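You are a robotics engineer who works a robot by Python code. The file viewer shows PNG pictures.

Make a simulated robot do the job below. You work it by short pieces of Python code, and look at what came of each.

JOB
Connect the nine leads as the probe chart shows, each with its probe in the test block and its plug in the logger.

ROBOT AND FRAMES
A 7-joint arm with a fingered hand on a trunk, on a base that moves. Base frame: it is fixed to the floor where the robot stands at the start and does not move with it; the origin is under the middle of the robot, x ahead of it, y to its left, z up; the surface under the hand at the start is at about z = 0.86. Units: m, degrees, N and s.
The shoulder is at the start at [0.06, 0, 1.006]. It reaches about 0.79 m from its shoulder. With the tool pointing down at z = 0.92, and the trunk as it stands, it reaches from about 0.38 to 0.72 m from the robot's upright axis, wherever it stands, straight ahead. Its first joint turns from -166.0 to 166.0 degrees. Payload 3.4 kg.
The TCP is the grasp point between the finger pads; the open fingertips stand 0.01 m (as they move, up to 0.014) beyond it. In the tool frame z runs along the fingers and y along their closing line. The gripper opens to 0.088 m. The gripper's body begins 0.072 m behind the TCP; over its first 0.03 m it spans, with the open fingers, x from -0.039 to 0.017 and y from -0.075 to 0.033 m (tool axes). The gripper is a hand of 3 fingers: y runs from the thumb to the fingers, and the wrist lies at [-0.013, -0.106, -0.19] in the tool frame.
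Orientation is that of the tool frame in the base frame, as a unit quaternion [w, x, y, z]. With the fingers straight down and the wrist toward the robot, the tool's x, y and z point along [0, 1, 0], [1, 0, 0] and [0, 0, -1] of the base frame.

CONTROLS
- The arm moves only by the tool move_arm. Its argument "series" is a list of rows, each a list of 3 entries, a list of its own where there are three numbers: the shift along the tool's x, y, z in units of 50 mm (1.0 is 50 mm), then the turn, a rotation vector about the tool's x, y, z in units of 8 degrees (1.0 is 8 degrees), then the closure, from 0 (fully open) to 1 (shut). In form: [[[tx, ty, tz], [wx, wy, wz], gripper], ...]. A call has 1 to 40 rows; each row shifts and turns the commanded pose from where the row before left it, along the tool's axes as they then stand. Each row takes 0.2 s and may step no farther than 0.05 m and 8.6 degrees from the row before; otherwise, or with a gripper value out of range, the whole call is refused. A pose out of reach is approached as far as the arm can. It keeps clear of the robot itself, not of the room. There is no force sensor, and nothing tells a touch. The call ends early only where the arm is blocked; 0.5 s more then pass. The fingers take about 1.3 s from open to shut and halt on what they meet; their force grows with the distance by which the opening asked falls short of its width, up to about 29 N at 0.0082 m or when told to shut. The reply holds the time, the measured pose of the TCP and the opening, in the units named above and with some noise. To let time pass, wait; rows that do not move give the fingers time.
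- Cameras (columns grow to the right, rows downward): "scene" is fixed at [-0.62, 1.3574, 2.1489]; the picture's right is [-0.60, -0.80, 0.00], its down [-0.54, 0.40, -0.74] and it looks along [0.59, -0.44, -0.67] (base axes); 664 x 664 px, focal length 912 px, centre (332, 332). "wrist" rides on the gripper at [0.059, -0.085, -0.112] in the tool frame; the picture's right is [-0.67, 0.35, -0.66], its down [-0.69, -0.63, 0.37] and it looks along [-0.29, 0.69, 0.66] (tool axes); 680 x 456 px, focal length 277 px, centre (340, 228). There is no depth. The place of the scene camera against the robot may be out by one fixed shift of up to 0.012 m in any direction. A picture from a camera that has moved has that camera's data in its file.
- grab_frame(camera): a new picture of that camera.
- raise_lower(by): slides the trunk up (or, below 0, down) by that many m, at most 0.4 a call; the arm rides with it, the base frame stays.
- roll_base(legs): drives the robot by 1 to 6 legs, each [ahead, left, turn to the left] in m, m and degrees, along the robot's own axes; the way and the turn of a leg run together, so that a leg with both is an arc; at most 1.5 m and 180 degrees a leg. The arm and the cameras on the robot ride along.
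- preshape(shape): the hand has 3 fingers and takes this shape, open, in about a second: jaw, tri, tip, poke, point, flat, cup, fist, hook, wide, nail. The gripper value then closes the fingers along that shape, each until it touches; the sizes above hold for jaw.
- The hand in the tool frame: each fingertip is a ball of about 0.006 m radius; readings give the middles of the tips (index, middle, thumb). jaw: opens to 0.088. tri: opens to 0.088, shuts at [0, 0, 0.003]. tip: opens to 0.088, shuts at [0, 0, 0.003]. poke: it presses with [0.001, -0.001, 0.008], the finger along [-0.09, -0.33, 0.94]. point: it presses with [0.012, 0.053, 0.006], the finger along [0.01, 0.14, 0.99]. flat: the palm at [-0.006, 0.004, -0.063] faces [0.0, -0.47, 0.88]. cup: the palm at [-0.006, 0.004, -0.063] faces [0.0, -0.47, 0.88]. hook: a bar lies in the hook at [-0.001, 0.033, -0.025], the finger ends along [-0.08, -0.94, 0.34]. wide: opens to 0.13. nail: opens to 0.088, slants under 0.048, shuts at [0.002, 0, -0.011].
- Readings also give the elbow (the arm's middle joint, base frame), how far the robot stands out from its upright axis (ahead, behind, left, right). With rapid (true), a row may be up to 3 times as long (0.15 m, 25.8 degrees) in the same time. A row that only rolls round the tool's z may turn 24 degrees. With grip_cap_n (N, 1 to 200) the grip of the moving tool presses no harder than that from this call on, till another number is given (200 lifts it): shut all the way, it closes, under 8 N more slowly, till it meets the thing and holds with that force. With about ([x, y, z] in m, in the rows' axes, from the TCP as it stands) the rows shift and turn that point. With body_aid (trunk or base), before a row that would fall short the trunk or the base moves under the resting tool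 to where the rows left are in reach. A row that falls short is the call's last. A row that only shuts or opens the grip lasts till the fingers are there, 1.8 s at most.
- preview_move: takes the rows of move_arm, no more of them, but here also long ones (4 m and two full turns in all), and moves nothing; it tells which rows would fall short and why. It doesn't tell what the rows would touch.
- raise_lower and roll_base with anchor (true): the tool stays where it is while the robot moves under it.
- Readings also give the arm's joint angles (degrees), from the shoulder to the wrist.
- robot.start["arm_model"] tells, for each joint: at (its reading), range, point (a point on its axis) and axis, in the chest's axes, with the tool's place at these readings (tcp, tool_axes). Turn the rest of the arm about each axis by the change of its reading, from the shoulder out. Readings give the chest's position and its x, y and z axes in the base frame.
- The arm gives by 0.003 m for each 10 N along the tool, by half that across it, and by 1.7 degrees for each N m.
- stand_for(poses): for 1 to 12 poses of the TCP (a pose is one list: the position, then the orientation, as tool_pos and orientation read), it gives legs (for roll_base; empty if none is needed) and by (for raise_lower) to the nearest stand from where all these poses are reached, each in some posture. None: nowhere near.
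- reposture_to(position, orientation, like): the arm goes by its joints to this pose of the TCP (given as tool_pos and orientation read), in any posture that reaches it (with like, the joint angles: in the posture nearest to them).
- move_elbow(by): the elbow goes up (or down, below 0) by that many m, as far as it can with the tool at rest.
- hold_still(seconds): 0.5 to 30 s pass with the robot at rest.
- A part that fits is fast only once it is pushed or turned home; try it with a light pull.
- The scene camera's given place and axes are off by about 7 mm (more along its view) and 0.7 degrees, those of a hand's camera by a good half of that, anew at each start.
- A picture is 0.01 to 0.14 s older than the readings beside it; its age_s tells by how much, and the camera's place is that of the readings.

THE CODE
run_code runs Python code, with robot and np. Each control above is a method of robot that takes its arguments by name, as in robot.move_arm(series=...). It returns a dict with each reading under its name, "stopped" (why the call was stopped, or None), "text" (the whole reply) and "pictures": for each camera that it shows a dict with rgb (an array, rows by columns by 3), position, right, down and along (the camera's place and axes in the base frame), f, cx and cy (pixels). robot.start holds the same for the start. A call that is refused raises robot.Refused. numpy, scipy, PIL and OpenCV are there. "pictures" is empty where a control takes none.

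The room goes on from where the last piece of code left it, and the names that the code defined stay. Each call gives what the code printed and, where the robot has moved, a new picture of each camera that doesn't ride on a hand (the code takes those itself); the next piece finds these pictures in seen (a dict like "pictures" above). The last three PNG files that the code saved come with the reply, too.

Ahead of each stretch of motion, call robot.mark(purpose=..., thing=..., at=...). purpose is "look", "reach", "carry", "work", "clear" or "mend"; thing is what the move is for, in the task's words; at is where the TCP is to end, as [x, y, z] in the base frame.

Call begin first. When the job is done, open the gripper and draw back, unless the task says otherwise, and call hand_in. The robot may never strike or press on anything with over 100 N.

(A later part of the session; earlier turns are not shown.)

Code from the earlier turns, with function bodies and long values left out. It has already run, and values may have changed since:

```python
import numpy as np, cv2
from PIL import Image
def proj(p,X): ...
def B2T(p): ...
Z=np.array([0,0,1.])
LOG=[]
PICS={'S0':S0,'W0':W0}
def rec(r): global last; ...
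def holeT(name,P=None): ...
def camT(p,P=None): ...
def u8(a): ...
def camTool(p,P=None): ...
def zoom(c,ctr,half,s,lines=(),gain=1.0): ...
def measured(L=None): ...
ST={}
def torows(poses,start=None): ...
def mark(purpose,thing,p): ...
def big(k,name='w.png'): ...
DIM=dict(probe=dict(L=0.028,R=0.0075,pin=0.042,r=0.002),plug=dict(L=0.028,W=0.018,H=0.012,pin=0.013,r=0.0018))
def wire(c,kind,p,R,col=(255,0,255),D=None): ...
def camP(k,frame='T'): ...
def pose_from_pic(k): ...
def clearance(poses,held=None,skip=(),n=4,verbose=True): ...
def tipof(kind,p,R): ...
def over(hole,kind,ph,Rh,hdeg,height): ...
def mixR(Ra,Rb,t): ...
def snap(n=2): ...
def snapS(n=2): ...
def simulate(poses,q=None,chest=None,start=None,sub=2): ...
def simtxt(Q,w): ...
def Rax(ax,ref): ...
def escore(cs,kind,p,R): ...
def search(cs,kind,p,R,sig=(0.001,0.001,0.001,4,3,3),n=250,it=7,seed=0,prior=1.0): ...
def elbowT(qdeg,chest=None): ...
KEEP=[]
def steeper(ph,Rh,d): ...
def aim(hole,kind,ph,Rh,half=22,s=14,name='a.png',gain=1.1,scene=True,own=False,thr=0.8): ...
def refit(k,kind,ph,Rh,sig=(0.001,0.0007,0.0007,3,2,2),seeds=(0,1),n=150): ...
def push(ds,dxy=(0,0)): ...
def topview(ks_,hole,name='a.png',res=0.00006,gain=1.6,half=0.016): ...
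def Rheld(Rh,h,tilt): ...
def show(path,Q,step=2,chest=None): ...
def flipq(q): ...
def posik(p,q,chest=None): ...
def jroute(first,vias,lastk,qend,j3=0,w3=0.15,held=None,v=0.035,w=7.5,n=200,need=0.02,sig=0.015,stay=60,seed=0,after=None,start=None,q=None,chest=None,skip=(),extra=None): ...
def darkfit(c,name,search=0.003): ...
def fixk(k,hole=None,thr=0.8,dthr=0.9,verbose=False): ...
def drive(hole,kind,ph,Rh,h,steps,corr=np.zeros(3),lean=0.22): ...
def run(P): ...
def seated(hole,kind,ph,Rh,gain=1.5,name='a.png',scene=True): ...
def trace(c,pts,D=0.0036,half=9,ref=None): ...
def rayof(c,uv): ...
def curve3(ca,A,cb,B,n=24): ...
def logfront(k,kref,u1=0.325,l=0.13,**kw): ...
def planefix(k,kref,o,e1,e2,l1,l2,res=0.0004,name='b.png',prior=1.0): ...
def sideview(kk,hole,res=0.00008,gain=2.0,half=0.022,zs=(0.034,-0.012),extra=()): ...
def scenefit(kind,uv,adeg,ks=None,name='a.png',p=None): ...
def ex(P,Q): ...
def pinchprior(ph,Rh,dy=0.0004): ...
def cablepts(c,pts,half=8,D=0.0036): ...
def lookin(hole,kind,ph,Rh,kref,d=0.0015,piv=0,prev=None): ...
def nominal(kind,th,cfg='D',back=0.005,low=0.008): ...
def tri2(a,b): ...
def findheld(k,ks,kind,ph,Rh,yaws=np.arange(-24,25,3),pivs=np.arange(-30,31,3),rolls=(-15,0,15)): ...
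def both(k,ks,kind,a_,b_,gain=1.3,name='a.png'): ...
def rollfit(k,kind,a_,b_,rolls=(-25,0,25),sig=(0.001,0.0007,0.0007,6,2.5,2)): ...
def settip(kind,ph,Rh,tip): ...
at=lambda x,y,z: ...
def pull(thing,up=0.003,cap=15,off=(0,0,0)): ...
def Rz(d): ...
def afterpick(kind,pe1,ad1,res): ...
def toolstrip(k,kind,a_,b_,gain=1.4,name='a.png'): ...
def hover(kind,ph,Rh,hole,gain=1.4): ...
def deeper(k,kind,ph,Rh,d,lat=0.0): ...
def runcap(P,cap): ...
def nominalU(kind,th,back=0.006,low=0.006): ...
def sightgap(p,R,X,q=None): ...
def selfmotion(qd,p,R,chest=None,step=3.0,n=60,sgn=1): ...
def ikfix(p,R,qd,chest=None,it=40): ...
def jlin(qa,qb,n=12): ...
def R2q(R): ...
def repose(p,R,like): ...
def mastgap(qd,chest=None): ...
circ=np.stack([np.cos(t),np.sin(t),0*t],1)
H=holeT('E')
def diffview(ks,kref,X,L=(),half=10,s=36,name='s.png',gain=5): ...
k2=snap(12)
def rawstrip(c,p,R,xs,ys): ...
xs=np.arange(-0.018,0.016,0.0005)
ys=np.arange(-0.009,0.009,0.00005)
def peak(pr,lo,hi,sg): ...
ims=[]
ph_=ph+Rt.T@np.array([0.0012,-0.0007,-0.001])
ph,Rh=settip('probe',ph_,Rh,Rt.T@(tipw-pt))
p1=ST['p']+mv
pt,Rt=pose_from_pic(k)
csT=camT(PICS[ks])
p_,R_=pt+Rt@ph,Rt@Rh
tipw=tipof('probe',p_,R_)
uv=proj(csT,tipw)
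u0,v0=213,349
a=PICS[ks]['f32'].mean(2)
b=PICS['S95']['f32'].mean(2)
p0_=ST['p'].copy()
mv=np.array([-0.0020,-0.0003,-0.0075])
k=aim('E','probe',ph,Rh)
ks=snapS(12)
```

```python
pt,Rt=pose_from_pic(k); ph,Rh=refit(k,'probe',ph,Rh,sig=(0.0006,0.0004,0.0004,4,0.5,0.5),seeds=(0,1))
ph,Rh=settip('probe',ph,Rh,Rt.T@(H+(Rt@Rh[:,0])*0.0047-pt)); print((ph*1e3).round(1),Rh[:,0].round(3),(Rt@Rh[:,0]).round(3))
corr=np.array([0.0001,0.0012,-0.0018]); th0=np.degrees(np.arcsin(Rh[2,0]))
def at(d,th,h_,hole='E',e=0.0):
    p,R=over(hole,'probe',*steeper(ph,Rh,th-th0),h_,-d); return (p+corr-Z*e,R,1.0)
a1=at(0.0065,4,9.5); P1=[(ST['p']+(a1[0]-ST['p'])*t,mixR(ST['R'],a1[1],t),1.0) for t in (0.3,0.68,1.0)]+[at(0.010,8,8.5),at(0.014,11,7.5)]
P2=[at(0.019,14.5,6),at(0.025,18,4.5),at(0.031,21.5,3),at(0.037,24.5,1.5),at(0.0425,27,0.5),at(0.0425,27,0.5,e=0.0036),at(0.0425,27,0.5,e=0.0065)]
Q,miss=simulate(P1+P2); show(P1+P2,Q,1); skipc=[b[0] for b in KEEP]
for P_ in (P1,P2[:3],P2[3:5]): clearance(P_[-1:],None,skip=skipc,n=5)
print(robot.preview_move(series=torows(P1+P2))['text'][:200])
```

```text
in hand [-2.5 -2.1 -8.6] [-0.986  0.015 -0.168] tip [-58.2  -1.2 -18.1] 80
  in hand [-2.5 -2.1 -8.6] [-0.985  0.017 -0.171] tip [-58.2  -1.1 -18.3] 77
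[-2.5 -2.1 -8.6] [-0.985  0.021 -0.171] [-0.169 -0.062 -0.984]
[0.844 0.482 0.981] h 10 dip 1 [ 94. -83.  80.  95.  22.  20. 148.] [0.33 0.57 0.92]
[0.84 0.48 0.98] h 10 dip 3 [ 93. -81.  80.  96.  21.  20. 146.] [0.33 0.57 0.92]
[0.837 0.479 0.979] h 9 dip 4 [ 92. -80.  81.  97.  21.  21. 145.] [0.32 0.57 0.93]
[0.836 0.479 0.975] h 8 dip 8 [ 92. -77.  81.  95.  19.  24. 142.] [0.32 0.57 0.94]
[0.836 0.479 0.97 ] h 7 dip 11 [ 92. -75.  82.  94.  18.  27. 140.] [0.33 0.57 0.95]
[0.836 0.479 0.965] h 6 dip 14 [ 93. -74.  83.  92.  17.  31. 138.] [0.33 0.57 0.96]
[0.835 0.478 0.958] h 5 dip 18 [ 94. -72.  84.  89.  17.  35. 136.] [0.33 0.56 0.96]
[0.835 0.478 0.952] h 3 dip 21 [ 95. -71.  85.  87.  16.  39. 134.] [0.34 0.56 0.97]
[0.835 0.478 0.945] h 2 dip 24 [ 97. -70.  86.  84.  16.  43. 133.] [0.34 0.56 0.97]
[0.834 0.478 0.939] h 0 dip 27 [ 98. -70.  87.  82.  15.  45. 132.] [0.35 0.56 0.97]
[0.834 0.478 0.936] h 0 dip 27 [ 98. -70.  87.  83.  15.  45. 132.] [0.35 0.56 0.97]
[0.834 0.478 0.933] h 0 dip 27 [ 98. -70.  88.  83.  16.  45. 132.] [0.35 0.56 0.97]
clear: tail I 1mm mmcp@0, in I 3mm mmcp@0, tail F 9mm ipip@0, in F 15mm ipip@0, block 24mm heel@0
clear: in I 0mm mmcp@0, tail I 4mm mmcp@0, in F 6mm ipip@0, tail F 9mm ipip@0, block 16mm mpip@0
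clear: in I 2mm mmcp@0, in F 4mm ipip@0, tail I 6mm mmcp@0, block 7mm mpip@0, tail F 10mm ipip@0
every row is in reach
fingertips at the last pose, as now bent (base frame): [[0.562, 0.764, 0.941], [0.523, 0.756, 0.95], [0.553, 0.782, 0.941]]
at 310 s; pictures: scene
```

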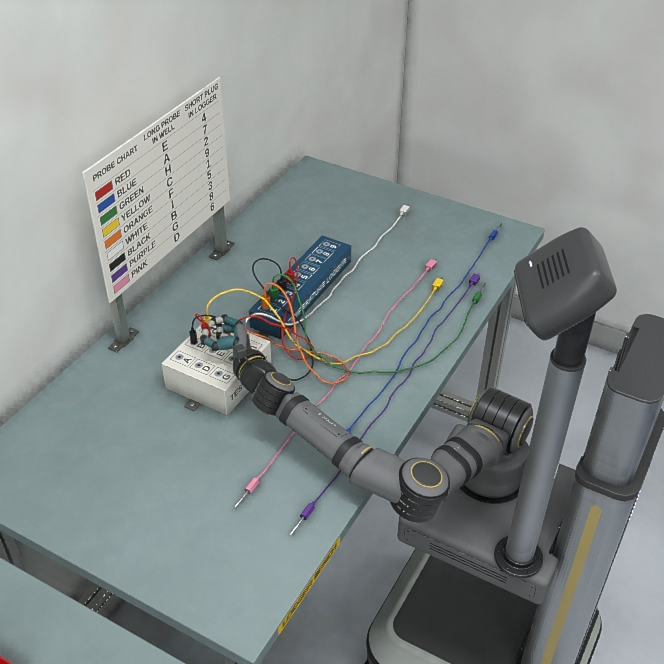

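```python
a1=at(0.0065,4,5); P1=[(ST['p']+(a1[0]-ST['p'])*t,mixR(ST['R'],a1[1],t),1.0) for t in (0.3,0.68,1.0)]+[at(0.010,8,2),at(0.014,11,-1)]
P2=[at(0.019,14.5,-3.5),at(0.025,18,-5.5),at(0.031,21.5,-7),at(0.037,24.5,-8),at(0.0425,27,-8),at(0.0425,27,-8,e=0.0036),at(0.0425,27,-8,e=0.0065)]
Q,miss=simulate(P1+P2); print(simtxt(Q,miss),[elbowT(q_).round(2).tolist() for q_ in Q[[2,4,-1]]])
for P_ in (P1[:3],P1,P2[:3],P2[3:5]): clearance(P_[-1:],None,skip=skipc,n=5)
if 'every row is in reach' in robot.preview_move(series=torows(P1+P2))['text']:
    mark('work','red probe into well E',P2[4][0]); run(P1); print(B2T(last['elbow']).round(3))
k=snap(4); ks=snapS(6); print(fixk(k)); pt,Rt=pose_from_pic(k); a_,b_=refit(k,'probe',*steeper(ph,Rh,11-th0),sig=(0.001,0.0007,0.0007,6,2,2))
print('pic-cmd',((pt-ST['p'])*1e3).round(1),'axis',(Rt@b_[:,0]).round(3),'tip-hole',((pt+Rt@tipof('probe',a_,b_)-H)*1e3).round(1),'centre-hole',((pt+Rt@a_-H)*1e3).round(1))
both(k,ks,'probe',a_,b_); big(k,'b.png')
```

```text
end [103. -75.  85.  73.  17.  58. 137.] j1 94..103 j4 72..94 j5 17..22 j6 22..58 j7 136..148 step 6 miss 0 [[0.33, 0.57, 0.92], [0.34, 0.57, 0.93], [0.37, 0.56, 0.95]]
clear: tail I 3mm mmcp@0, in I 5mm mmcp@0, tail F 13mm ipip@0, in F 19mm mpip@0, block 20mm flange@0
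clear: in I 7mm mmcp@0, tail I 8mm mmcp@0, tail F 14mm ipip@0, in F 16mm idip@0, block 22mm flange@0
clear: in I 9mm mmcp@0, in F 11mm idip@0, tail I 11mm iprox@0, block 16mm mpip@0, tail F 16mm ipip@0
clear: block 7mm mpip@0, in I 7mm iprox@0, in F 10mm ipip@0, tail I 12mm imcp@0, tail F 16mm ipip@0
lag [ 0.1 -1.7  1.8] [ 0.06 -0.06  0.12] t 312.0 stopped None tcpT [0.8357 0.4759 0.9724] gap 0.0065 q [96.1, -77.8, 81.2, 85.6, 14.6, 39.3, 146.6] baseT [0.222 0.319] 0.3 chest z 0.8786
[[0.0028, 0.0075, -0.01], [-0.0078, -0.0009, -0.0485], [0.0022, -0.0136, -0.0111]]
[0.344 0.566 0.938]
['A', 'D', 'H*']
  in hand [-3.4 -2.1 -6.7] [-0.986  0.022  0.164] tip [-59.1  -0.8   2.6] 83
  in hand [-0.8 -2.4 -7.3] [-0.981  0.037  0.188] tip [-56.3  -0.3   3.4] 86
pic-cmd [ 0.1 -1.3  2.6] axis [-0.012 -0.035 -0.999] tip-hole [ -0.7  -2.1 -13.8] centre-hole [ 0.  -0.2 42.7]
at 312 s; pictures: scene, a.png, b.png
```

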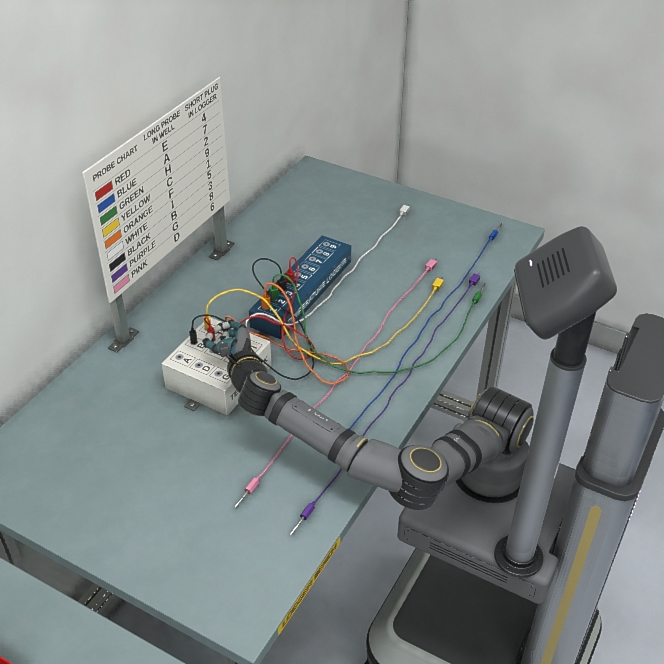

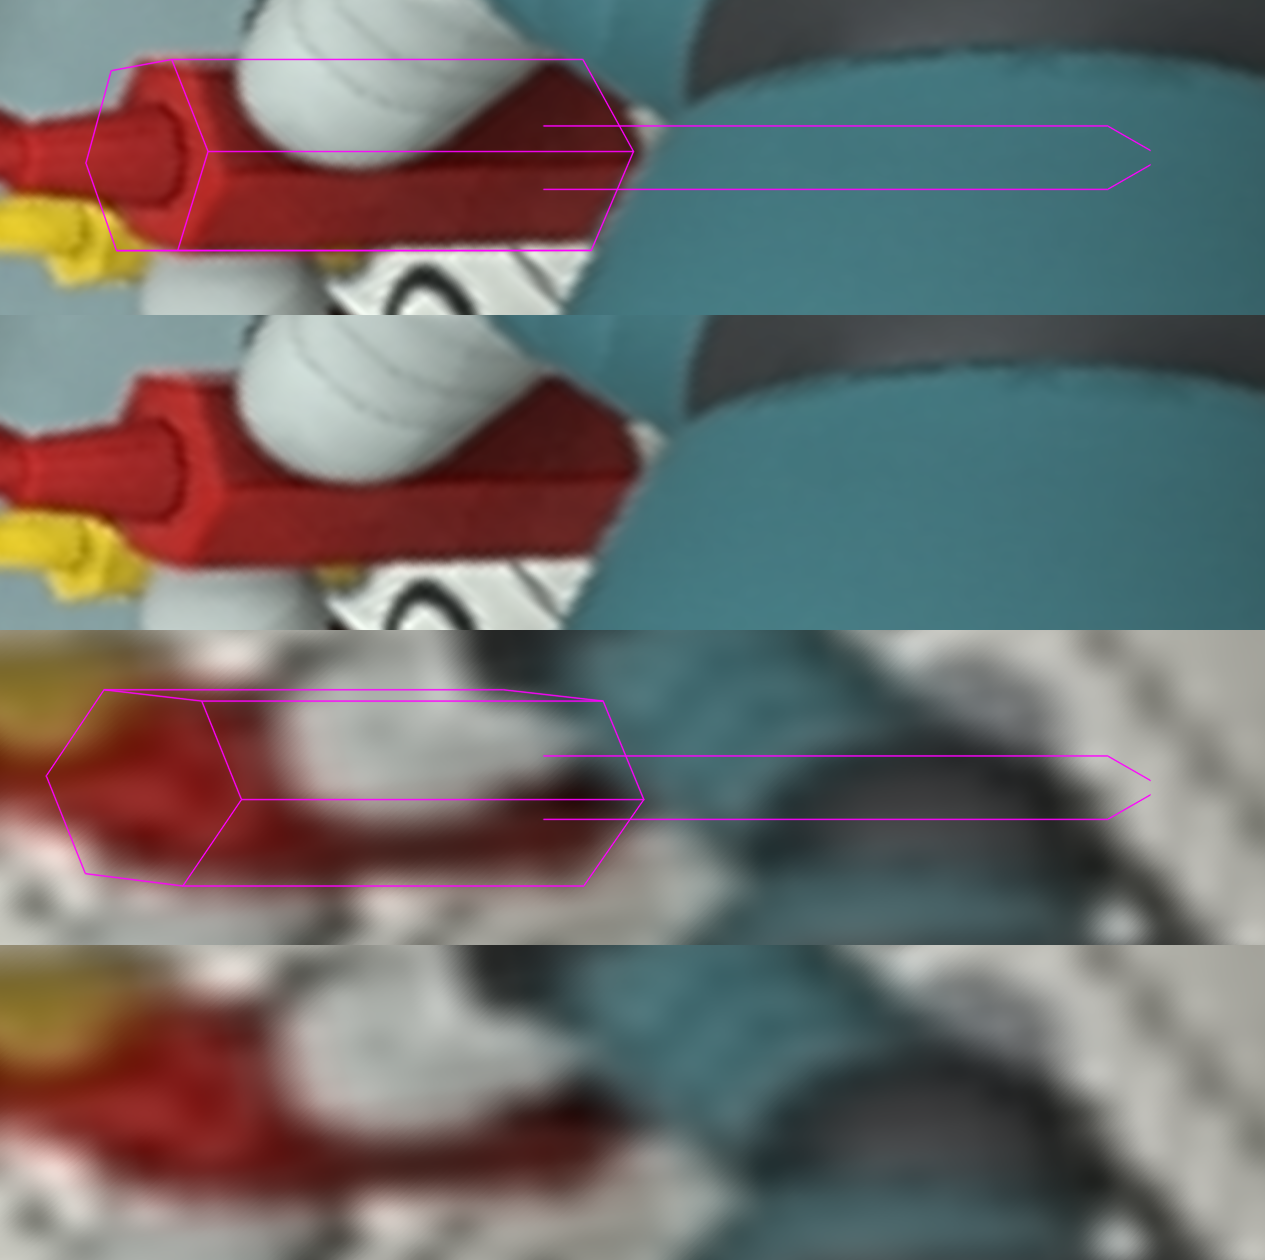

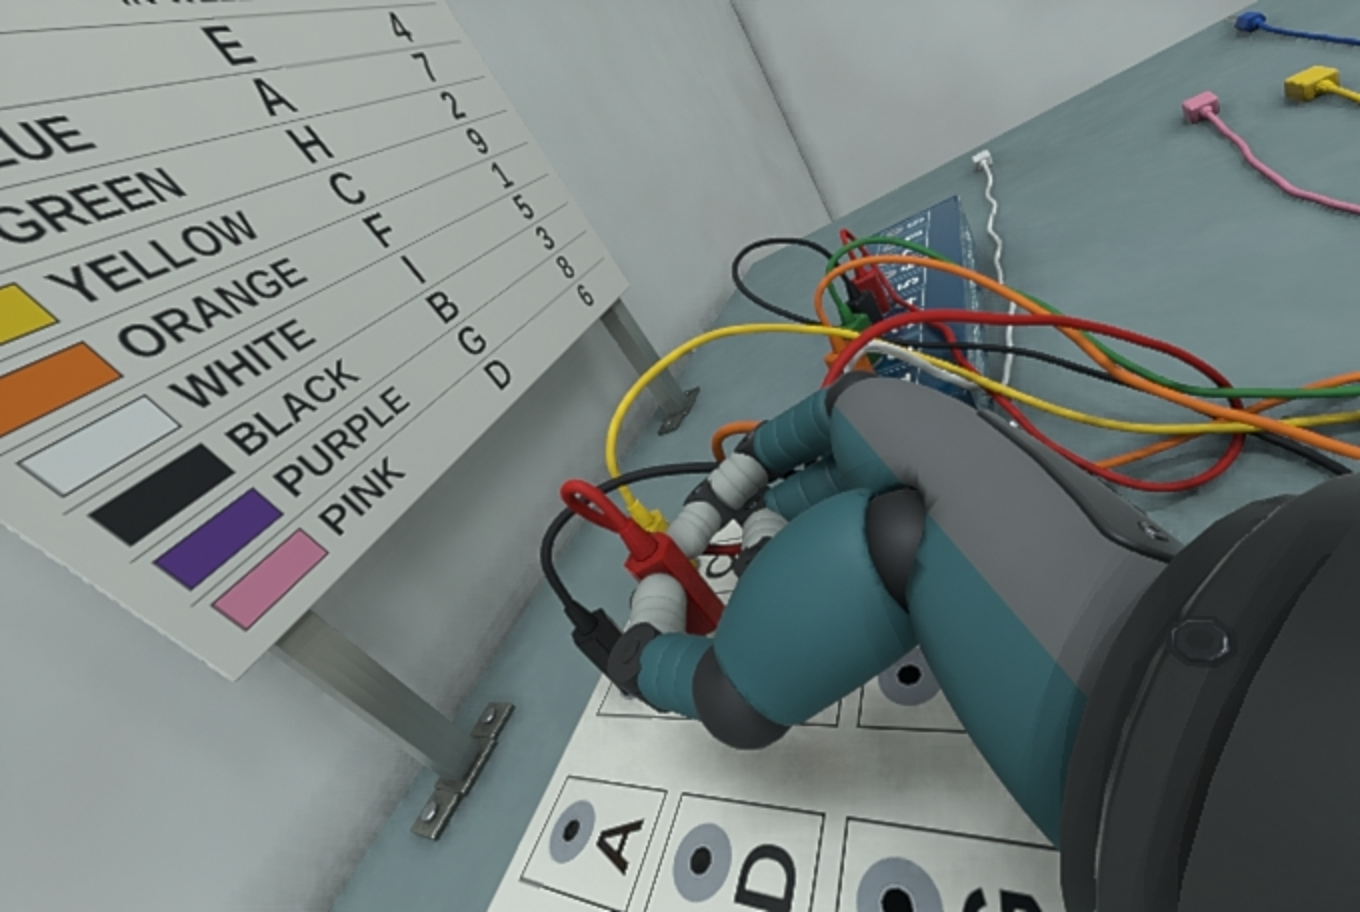

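```python
corr=np.array([0.0,0.0020,-0.0012])
P2=[at(0.019,14.5,-3.5),at(0.025,18,-5.5),at(0.031,21.5,-7),at(0.037,24.5,-8),at(0.0425,27,-8),at(0.0425,27,-8,e=0.0036),at(0.0425,27,-8,e=0.0065)]
mark('work','red probe into well E',P2[4][0]); runcap(P2,23)
phs,Rhs=steeper(ph,Rh,27-th0); k,face=seated('E','probe',phs,Rhs); big(k,'b.png')
```

```text
lag [-0.8 -2.5  7.7] t 313.7 stopped None tcpT [0.8322 0.4752 0.9421] gap 0.0057 q [103.2, -72.3, 87.0, 71.9, 14.1, 58.4, 138.5] baseT [0.222 0.319] 0.3 chest z 0.8787
[[0.0028, 0.0075, -0.01], [-0.0069, -0.0009, -0.0506], [0.0041, -0.0116, -0.0113]]
W131 rings ['A', 'D', 'G'] pic-cmd [-0.1 -2.2  6.8] face - hole [ 0.8 -0.  -0.8] axis [ 0.013  0.009 -1.   ] in hand [ 0.  -2.3 -5.4] score 84
at 314 s; pictures: scene, a.png, b.png
```

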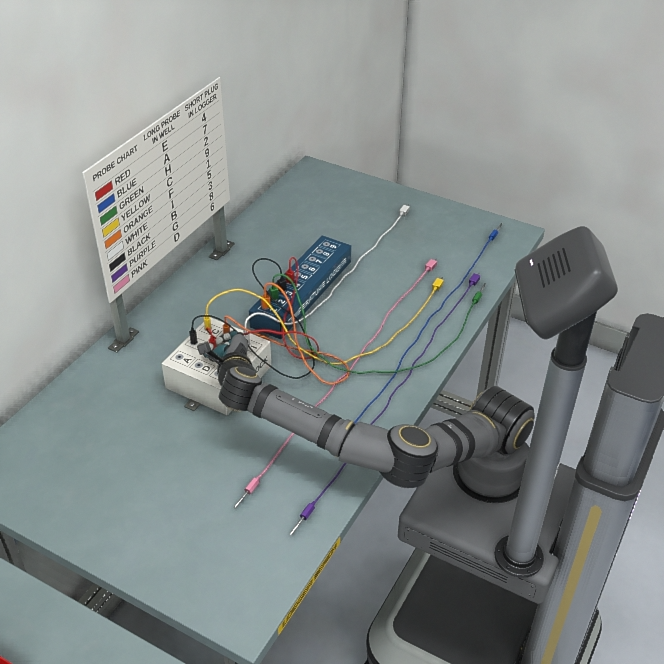

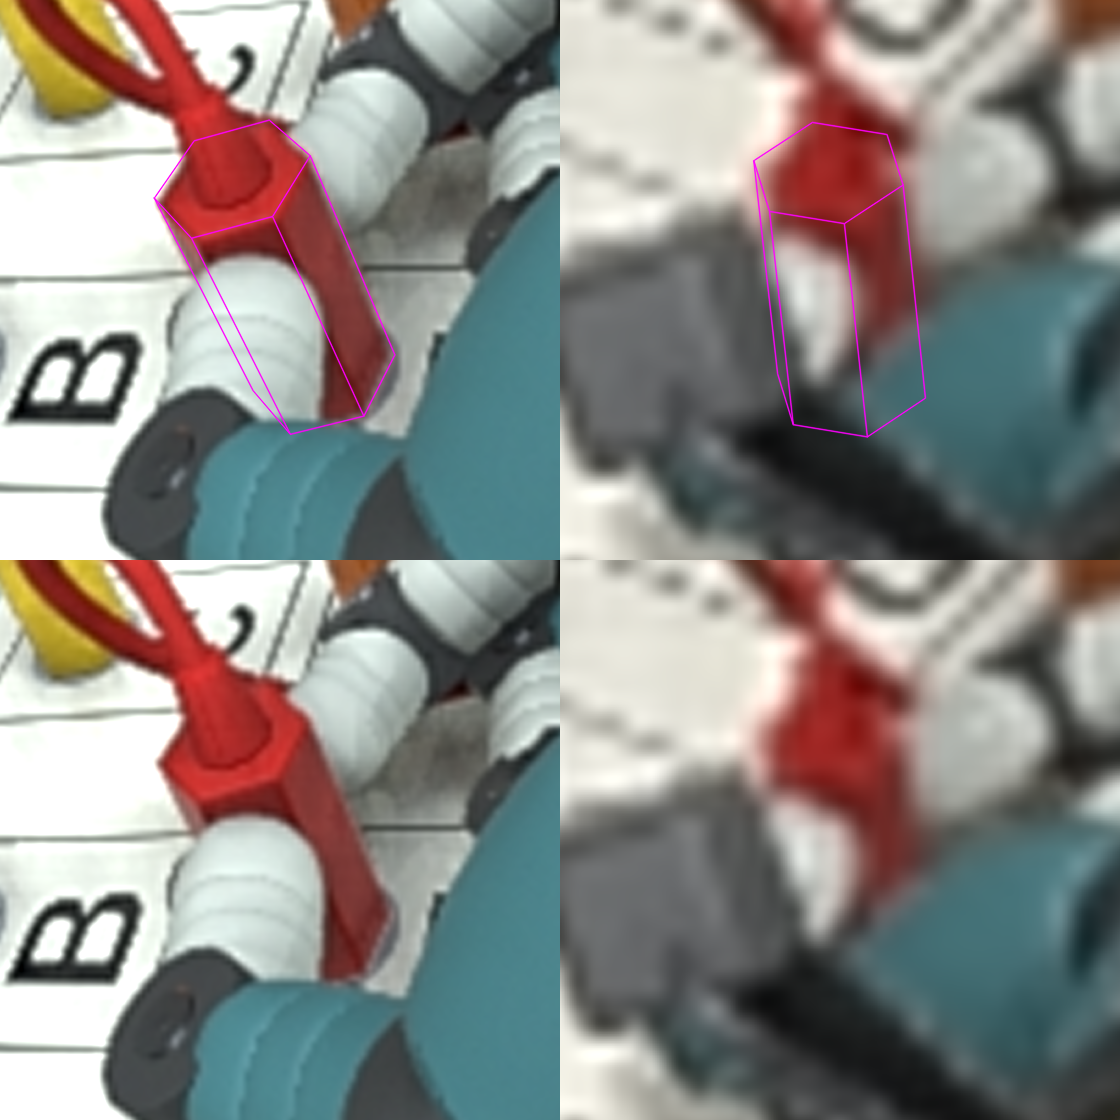

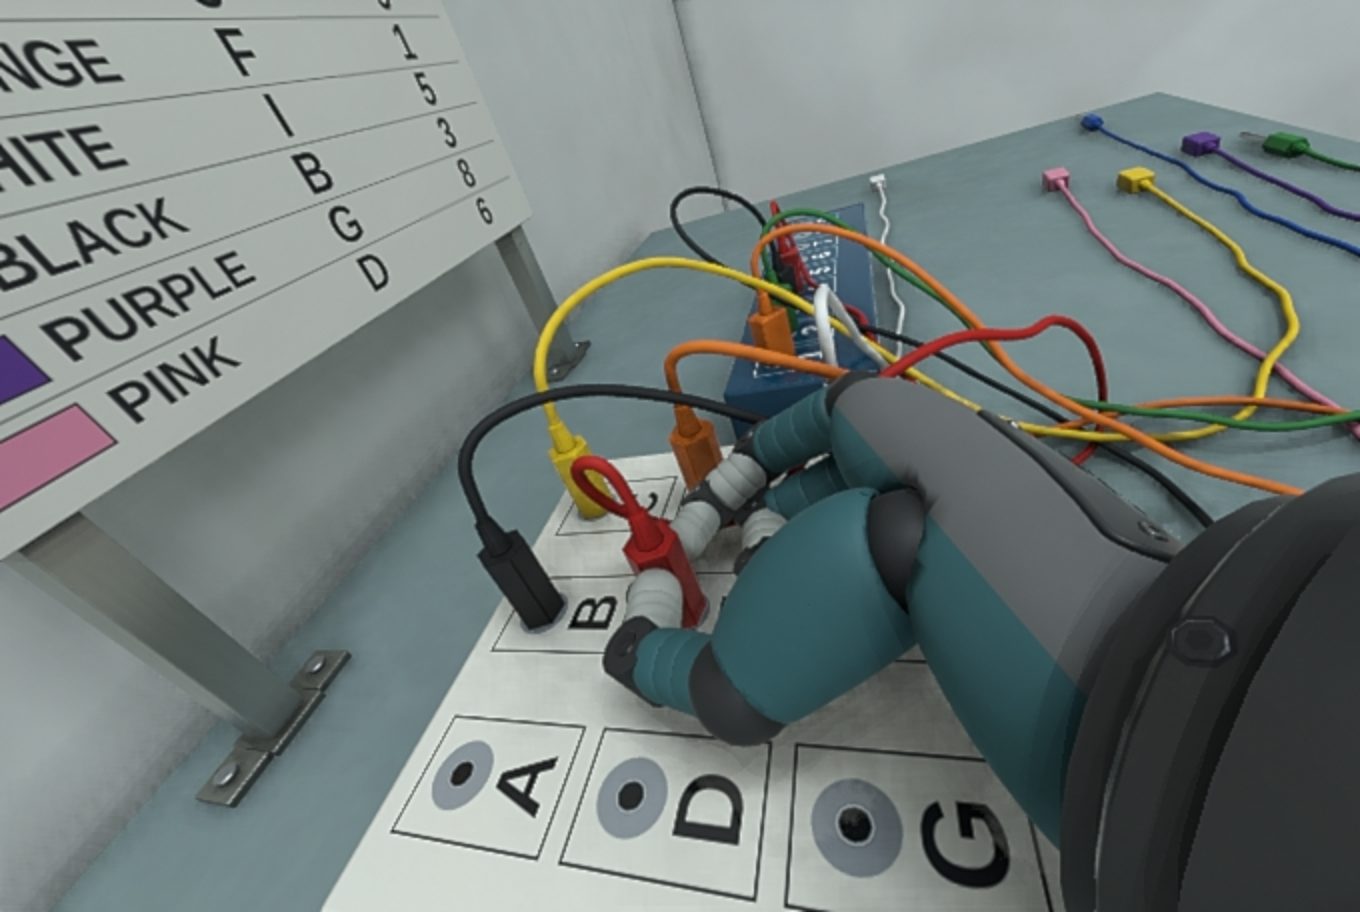

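```python
pull('red probe in well E',0.004,20,off=np.array([0,0.0015,-0.0012]))
k,face=seated('E','probe',phs,Rhs)
```

```text
lag [ 0.1 -0.3 -0.3] t 315.0 stopped None tcpT [0.8335 0.476  0.9441] gap 0.0045 q [103.3, -71.7, 86.7, 71.6, 14.2, 58.7, 137.8] baseT [0.221 0.319] 0.4 chest z 0.8771
[[0.0018, 0.009, -0.0089], [-0.0069, -0.0009, -0.0506], [0.0025, -0.0117, -0.0107]]
W132 rings ['A', 'D', 'G'] pic-cmd [ 1.5 -0.8 -0.2] face - hole [0.8 0.6 1. ] axis [ 0.005  0.02  -1.   ] in hand [-1.8 -2.3 -5.2] score 71
at 315 s; pictures: scene, a.png
```

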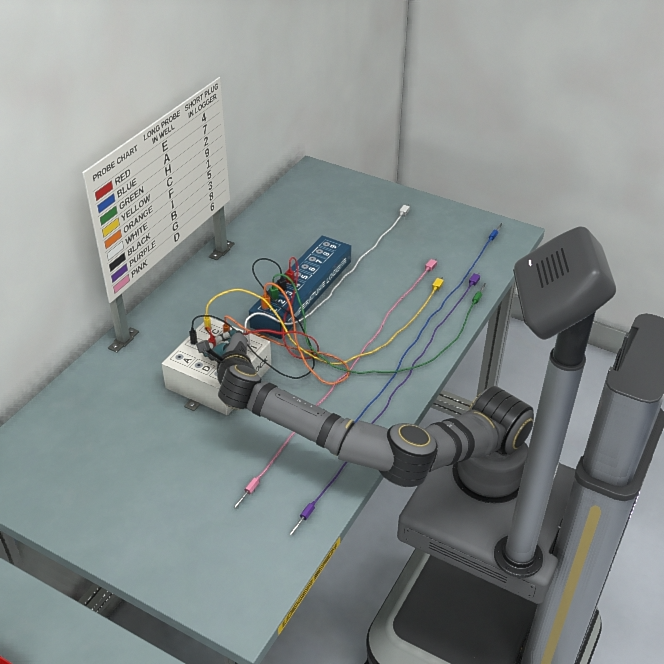

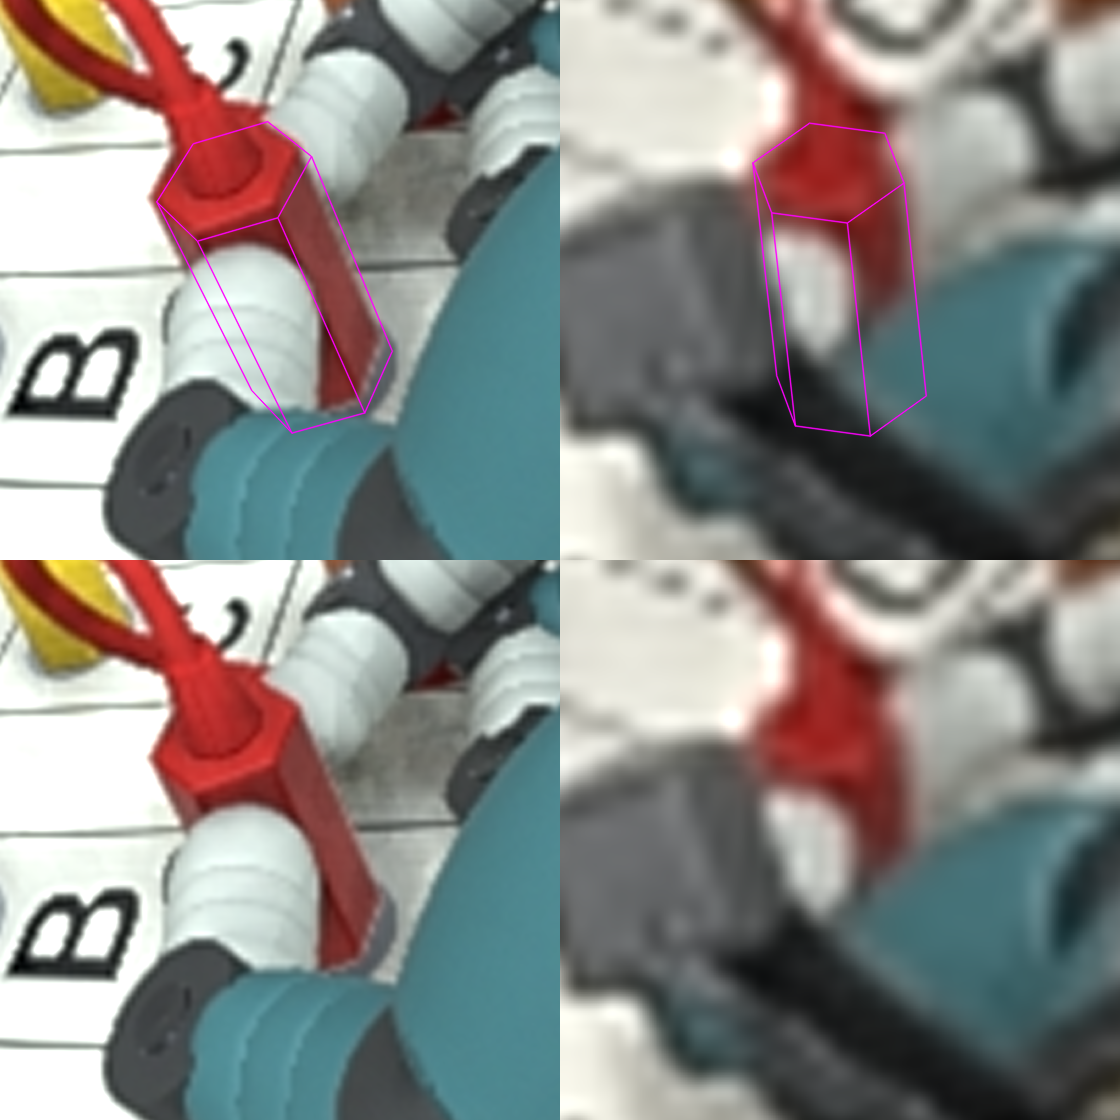

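```python
def seatfit(kk,hole,kind='probe',rolls=(0,20,40)):
    H_=holeT(hole); cw=camP(kk); L=DIM[kind]['L']/2; out=[]
    for r_ in rolls:
        Rw=Rax(-Z,Rz(r_)@np.array([[0,1,0],[0,0,-1],[-1,0,0.]]))
        out.append(search([cw],kind,H_+Z*L,Rw,sig=(0.0015,0.0001,0.0001,10,0.3,0.3),n=100,it=5))
    pw,Rw2,s=max(out,key=lambda t:t[2]); return (pw+Rw2[:,0]*L-H_)*1e3,s,pw,Rw2
ims=[]
for kk in ('W131','W132'):
    row=[]
    for hole in 'BE':
        f_,s_,pw,Rw=seatfit(kk,hole); print(kk,hole,f_.round(1),round(s_)); c=camT(PICS[kk]); H_=holeT(hole); half=c['f']*0.024/((pw-c['position'])@c['along'])
        row.append(zoom(c,proj(c,H_+Z*0.014),half,300/half+1e-6,wire(c,'probe',H_+Z*0.014,Rax(-Z,Rw))[:-4],1.5 if hole=='E' else 2.2)[:600,:600])
    ims.append(np.hstack(row))
Image.fromarray(np.vstack(ims)).save('a.png')
for i,L_ in enumerate(LOG):
    if i>0 and L_['gap']<0.009 and LOG[i-1]['gap']<0.009 and 0.935<L_['p'][2]<0.96 and 0<L_['p'][2]-LOG[i-1]['p'][2]<0.006 and B2T(L_['p'])[0]>0.76 and B2T(L_['p'])[1]>0.38: print(i,L_['t'],measured(LOG[i-1])[0].round(4),measured(L_)[0].round(4),LOG[i-1]['tips'],L_['tips'])
```

```text
W131 B [ 0.  -0.1  0.6] 180
W131 E [ 0.3  0.1 -0.5] 77
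W132 B [-0.1  0.   0.8] 186
W132 E [-0.1  0.1 -0.9] 53
47 104.4 [0.789  0.4258 0.9457] [0.7882 0.4265 0.9504] [[0.0028, 0.0073, -0.0098], [-0.0067, -0.0005, -0.0504], [0.001, -0.013, -0.0114]] [[0.0043, 0.0077, -0.0094], [-0.0067, -0.0005, -0.0504], [0.0043, -0.0127, -0.0109]]
57 126.4 [0.828  0.4368 0.9412] [0.8284 0.4363 0.9451] [[0.0065, 0.0075, -0.0098], [-0.0069, -0.0025, -0.0487], [0.0031, -0.0134, -0.012]] [[0.0081, 0.0077, -0.0097], [-0.0069, -0.0025, -0.0487], [0.0017, -0.0121, -0.0107]]
127 258.7 [0.8718 0.4205 0.9356] [0.8723 0.42   0.9364] [[0.0033, 0.0083, -0.0092], [-0.007, -0.0025, -0.0501], [0.0, -0.0113, -0.0125]] [[0.0033, 0.0083, -0.0092], [-0.0076, -0.0015, -0.0485], [0.0028, -0.0107, -0.0115]]
136 278.3 [0.8754 0.4682 0.9455] [0.8754 0.4679 0.9481] [[0.0027, 0.0092, -0.0096], [-0.0071, -0.0017, -0.0492], [-0.0004, -0.0108, -0.0135]] [[0.0026, 0.0081, -0.011], [-0.0071, -0.0017, -0.0492], [0.0025, -0.0113, -0.0118]]
153 315.0 [0.8331 0.4755 0.9414] [0.8332 0.4767 0.9439] [[0.0028, 0.0075, -0.01], [-0.0069, -0.0009, -0.0506], [0.0041, -0.0116, -0.0113]] [[0.0018, 0.009, -0.0089], [-0.0069, -0.0009, -0.0506], [0.0025, -0.0117, -0.0107]]
at 315 s; pictures: a.png
```

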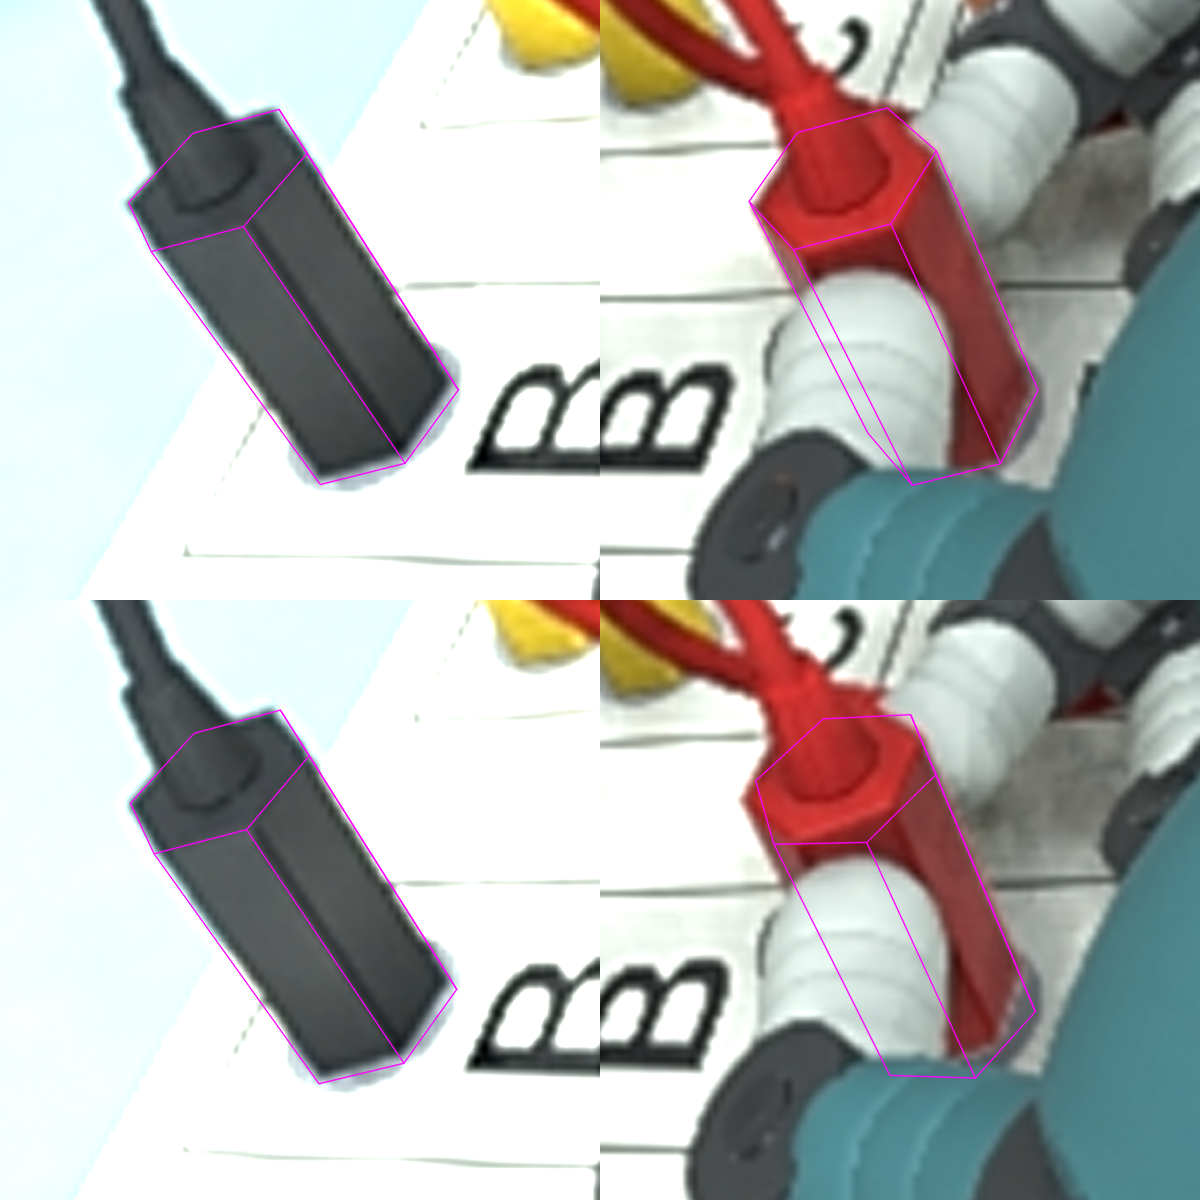

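```python
p1=ST['p']+Z*0.002; mark('work','red probe in well E',p1); run([(p1,ST['R'],1.0)])
k,face=seated('E','probe',phs,Rhs)
```

```text
lag [ 0.4 -0.6 -0.4] [ 0.05 -0.19 -0.19] t 315.5 stopped None tcpT [0.8342 0.4761 0.9464] gap 0.0045 q [103.4, -71.6, 86.6, 71.4, 14.2, 58.8, 137.8] baseT [0.221 0.319] 0.3 chest z 0.8771
[[0.0018, 0.009, -0.0089], [-0.0069, -0.0009, -0.0506], [0.0025, -0.0117, -0.0107]]
W133 rings ['A', 'D', 'G'] pic-cmd [ 1.6 -0.8 -0.8] face - hole [0.8 0.4 2. ] axis [-0.016  0.028 -0.999] in hand [-2.2 -2.  -4.9] score 70
at 315 s; pictures: scene, a.png
```

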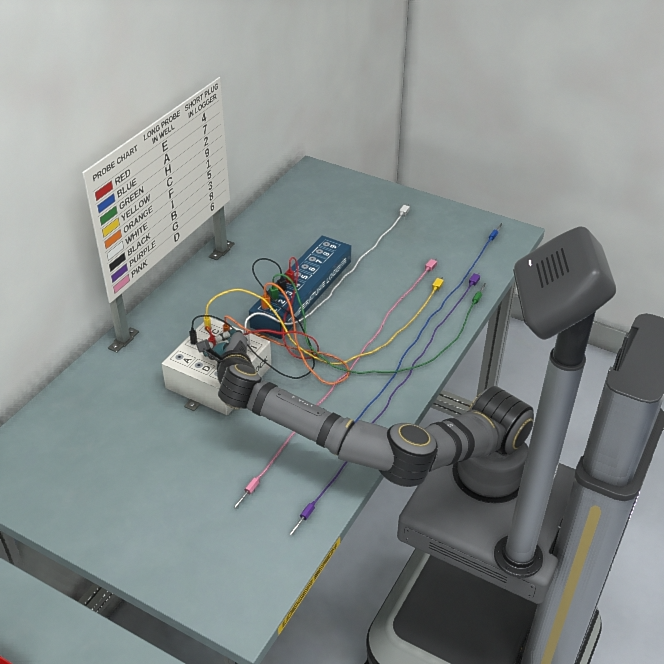

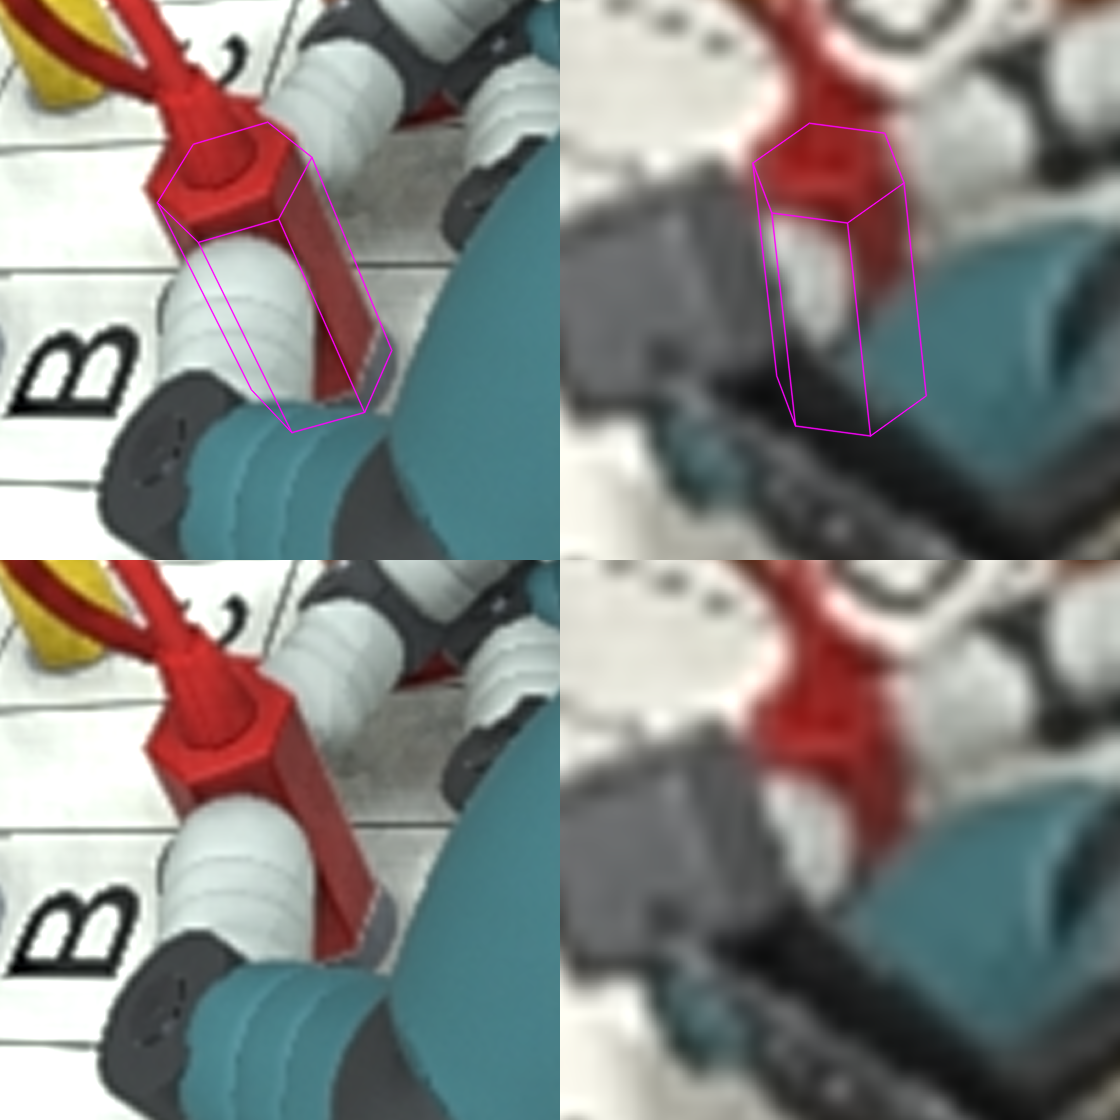

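```python
def faceof(kk,hole,kind='probe'):
    H_=holeT(hole); cw=camP(kk); L=DIM[kind]['L']/2; best=[]
    for r_ in np.arange(0,60,5):
        Rw=Rax(-Z,Rz(r_)@np.array([[0,1,0],[0,0,-1],[-1,0,0.]]))
        for z_ in np.arange(-0.002,0.0061,0.0005): best.append((escore([cw],kind,H_+Z*(L+z_),Rw),z_,Rw))
    best.sort(key=lambda t:-t[0]); out=[search([cw],kind,H_+Z*(L+z_),Rw,sig=(0.0007,0.0004,0.0004,3,1,1),n=80,it=5) for s_,z_,Rw in best[:2]]
    pw,Rw2,s=max(out,key=lambda t:t[2]); return ((pw+Rw2[:,0]*L-H_)*1e3).round(1),round(s)
for i,hole in [(47,'I'),(57,'F'),(127,'C'),(136,'B'),(153,'E'),(154,'E')]:
    for j in ((i-1,i) if i!=154 else (i,)):
        kk=[a for a in PICS if a[0]=='W' and PICS[a].get('L') is LOG[j]]
        if kk: kk=kk[-1]; print(hole,j,kk,'dT' in PICS[kk],'face',faceof(kk,hole),'cmd z',PICS[kk]['est'][0][2].round(4),'meas-cmd',((measured(LOG[j])[0]-PICS[kk]['est'][0])*1e3).round(1),'pic-cmd',((pose_from_pic(kk)[0]-PICS[kk]['est'][0])*1e3).round(1))
```

```text
I 46 W37 False face (array([ 0.6, -0.4,  5. ]), 108) cmd z 0.9418 meas-cmd [ 0.3 -0.5  3.9] pic-cmd [ 0.3 -0.4  3.5]
I 47 W38 False face (array([ 0.2, -0.1,  0.6]), 127) cmd z 0.9513 meas-cmd [-0.4  0.2 -0.9] pic-cmd [-0.5  0.  -1.1]
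F 56 W46 True face (array([ 0.2,  0. , -0.2]), 62) cmd z 0.9381 meas-cmd [-1.2  0.2  3. ] pic-cmd [-0.7  0.3  3.7]
F 57 W47 True face (array([0.2, 0.2, 1. ]), 59) cmd z 0.9456 meas-cmd [-0.8 -0.3 -0.6] pic-cmd [-0.4  0.2 -1.1]
C 126 W107 True face (array([ 0.5,  0.3, -0.1]), 78) cmd z 0.9294 meas-cmd [-2.3 -0.3  6.2] pic-cmd [-1.7 -0.3  5.4]
C 127 W108 True face (array([ 0.5,  0.4, -0.1]), 94) cmd z 0.9391 meas-cmd [-0.3 -0.5 -2.8] pic-cmd [-0.2 -0.4 -2.2]
B 135 W115 False face (array([-0.1, -0.2,  0.4]), 169) cmd z 0.9425 meas-cmd [-1.2 -0.6  3. ] pic-cmd [-1.3 -0.1  2.7]
B 136 W116 False face (array([ 0.2, -0. ,  0.9]), 173) cmd z 0.951 meas-cmd [-0.5 -0.4 -2.9] pic-cmd [ 0.5 -0.3 -3.1]
E 152 W131 True face (array([ 0.6,  0.2, -0.5]), 83) cmd z 0.9336 meas-cmd [-0.8 -2.5  7.7] pic-cmd [-0.1 -2.2  6.8]
E 153 W132 True face (array([-0.1,  0.2, -0.9]), 53) cmd z 0.9442 meas-cmd [ 0.1 -0.3 -0.3] pic-cmd [ 1.5 -0.8 -0.2]
E 154 W133 True face (array([-0.1,  0. , -0.7]), 51) cmd z 0.9462 meas-cmd [ 0.4 -0.6 -0.4] pic-cmd [ 1.6 -0.8 -0.8]
at 315 s; pictures: none, as the robot has not moved
```

```python
p0_=ST['p'].copy(); p1=p0_+Z*0.008+[-0.0007,0,0]; mark('work','red probe in well E',p1); run([(p0_+(p1-p0_)*0.5,ST['R'],1.0),(p1,ST['R'],1.0)])
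k=snap(4); print(fixk(k)); pt,Rt=pose_from_pic(k); a_,b_=refit(k,'probe',np.array([-0.002,-0.002,-0.005]),Rhs,sig=(0.001,0.0007,0.0007,6,2,2))
print('pic-cmd',((pt-ST['p'])*1e3).round(1),'axis',(Rt@b_[:,0]).round(3),'face-hole',((pt+Rt@(a_+b_[:,0]*0.014)-H)*1e3).round(1))
toolstrip(k,'probe',a_,b_); big(k,'b.png')
```

```text
lag [ 0.9 -1.3  0.1] [ 0.01 -0.22 -0.24] t 316.3 stopped None tcpT [0.8333 0.4757 0.9539] gap 0.0044 q [103.6, -70.8, 86.2, 70.6, 14.0, 59.5, 137.1] baseT [0.222 0.319] 0.3 chest z 0.8771
[[0.0018, 0.009, -0.0089], [-0.0069, -0.0009, -0.0506], [0.0025, -0.0117, -0.0107]]
['A', 'D', 'G']
  in hand [-2.1 -2.  -4.8] [-0.89  -0.038  0.455] tip [-52.4  -4.1  20.9] 88
  in hand [-1.9 -2.2 -5.1] [-0.89  -0.033  0.454] tip [-52.2  -4.1  20.5] 88
pic-cmd [ 1.8 -0.9  0.2] axis [ 0.009  0.02  -1.   ] face-hole [ 0.6  0.2 11.1]
at 316 s; pictures: scene, a.png, b.png
```

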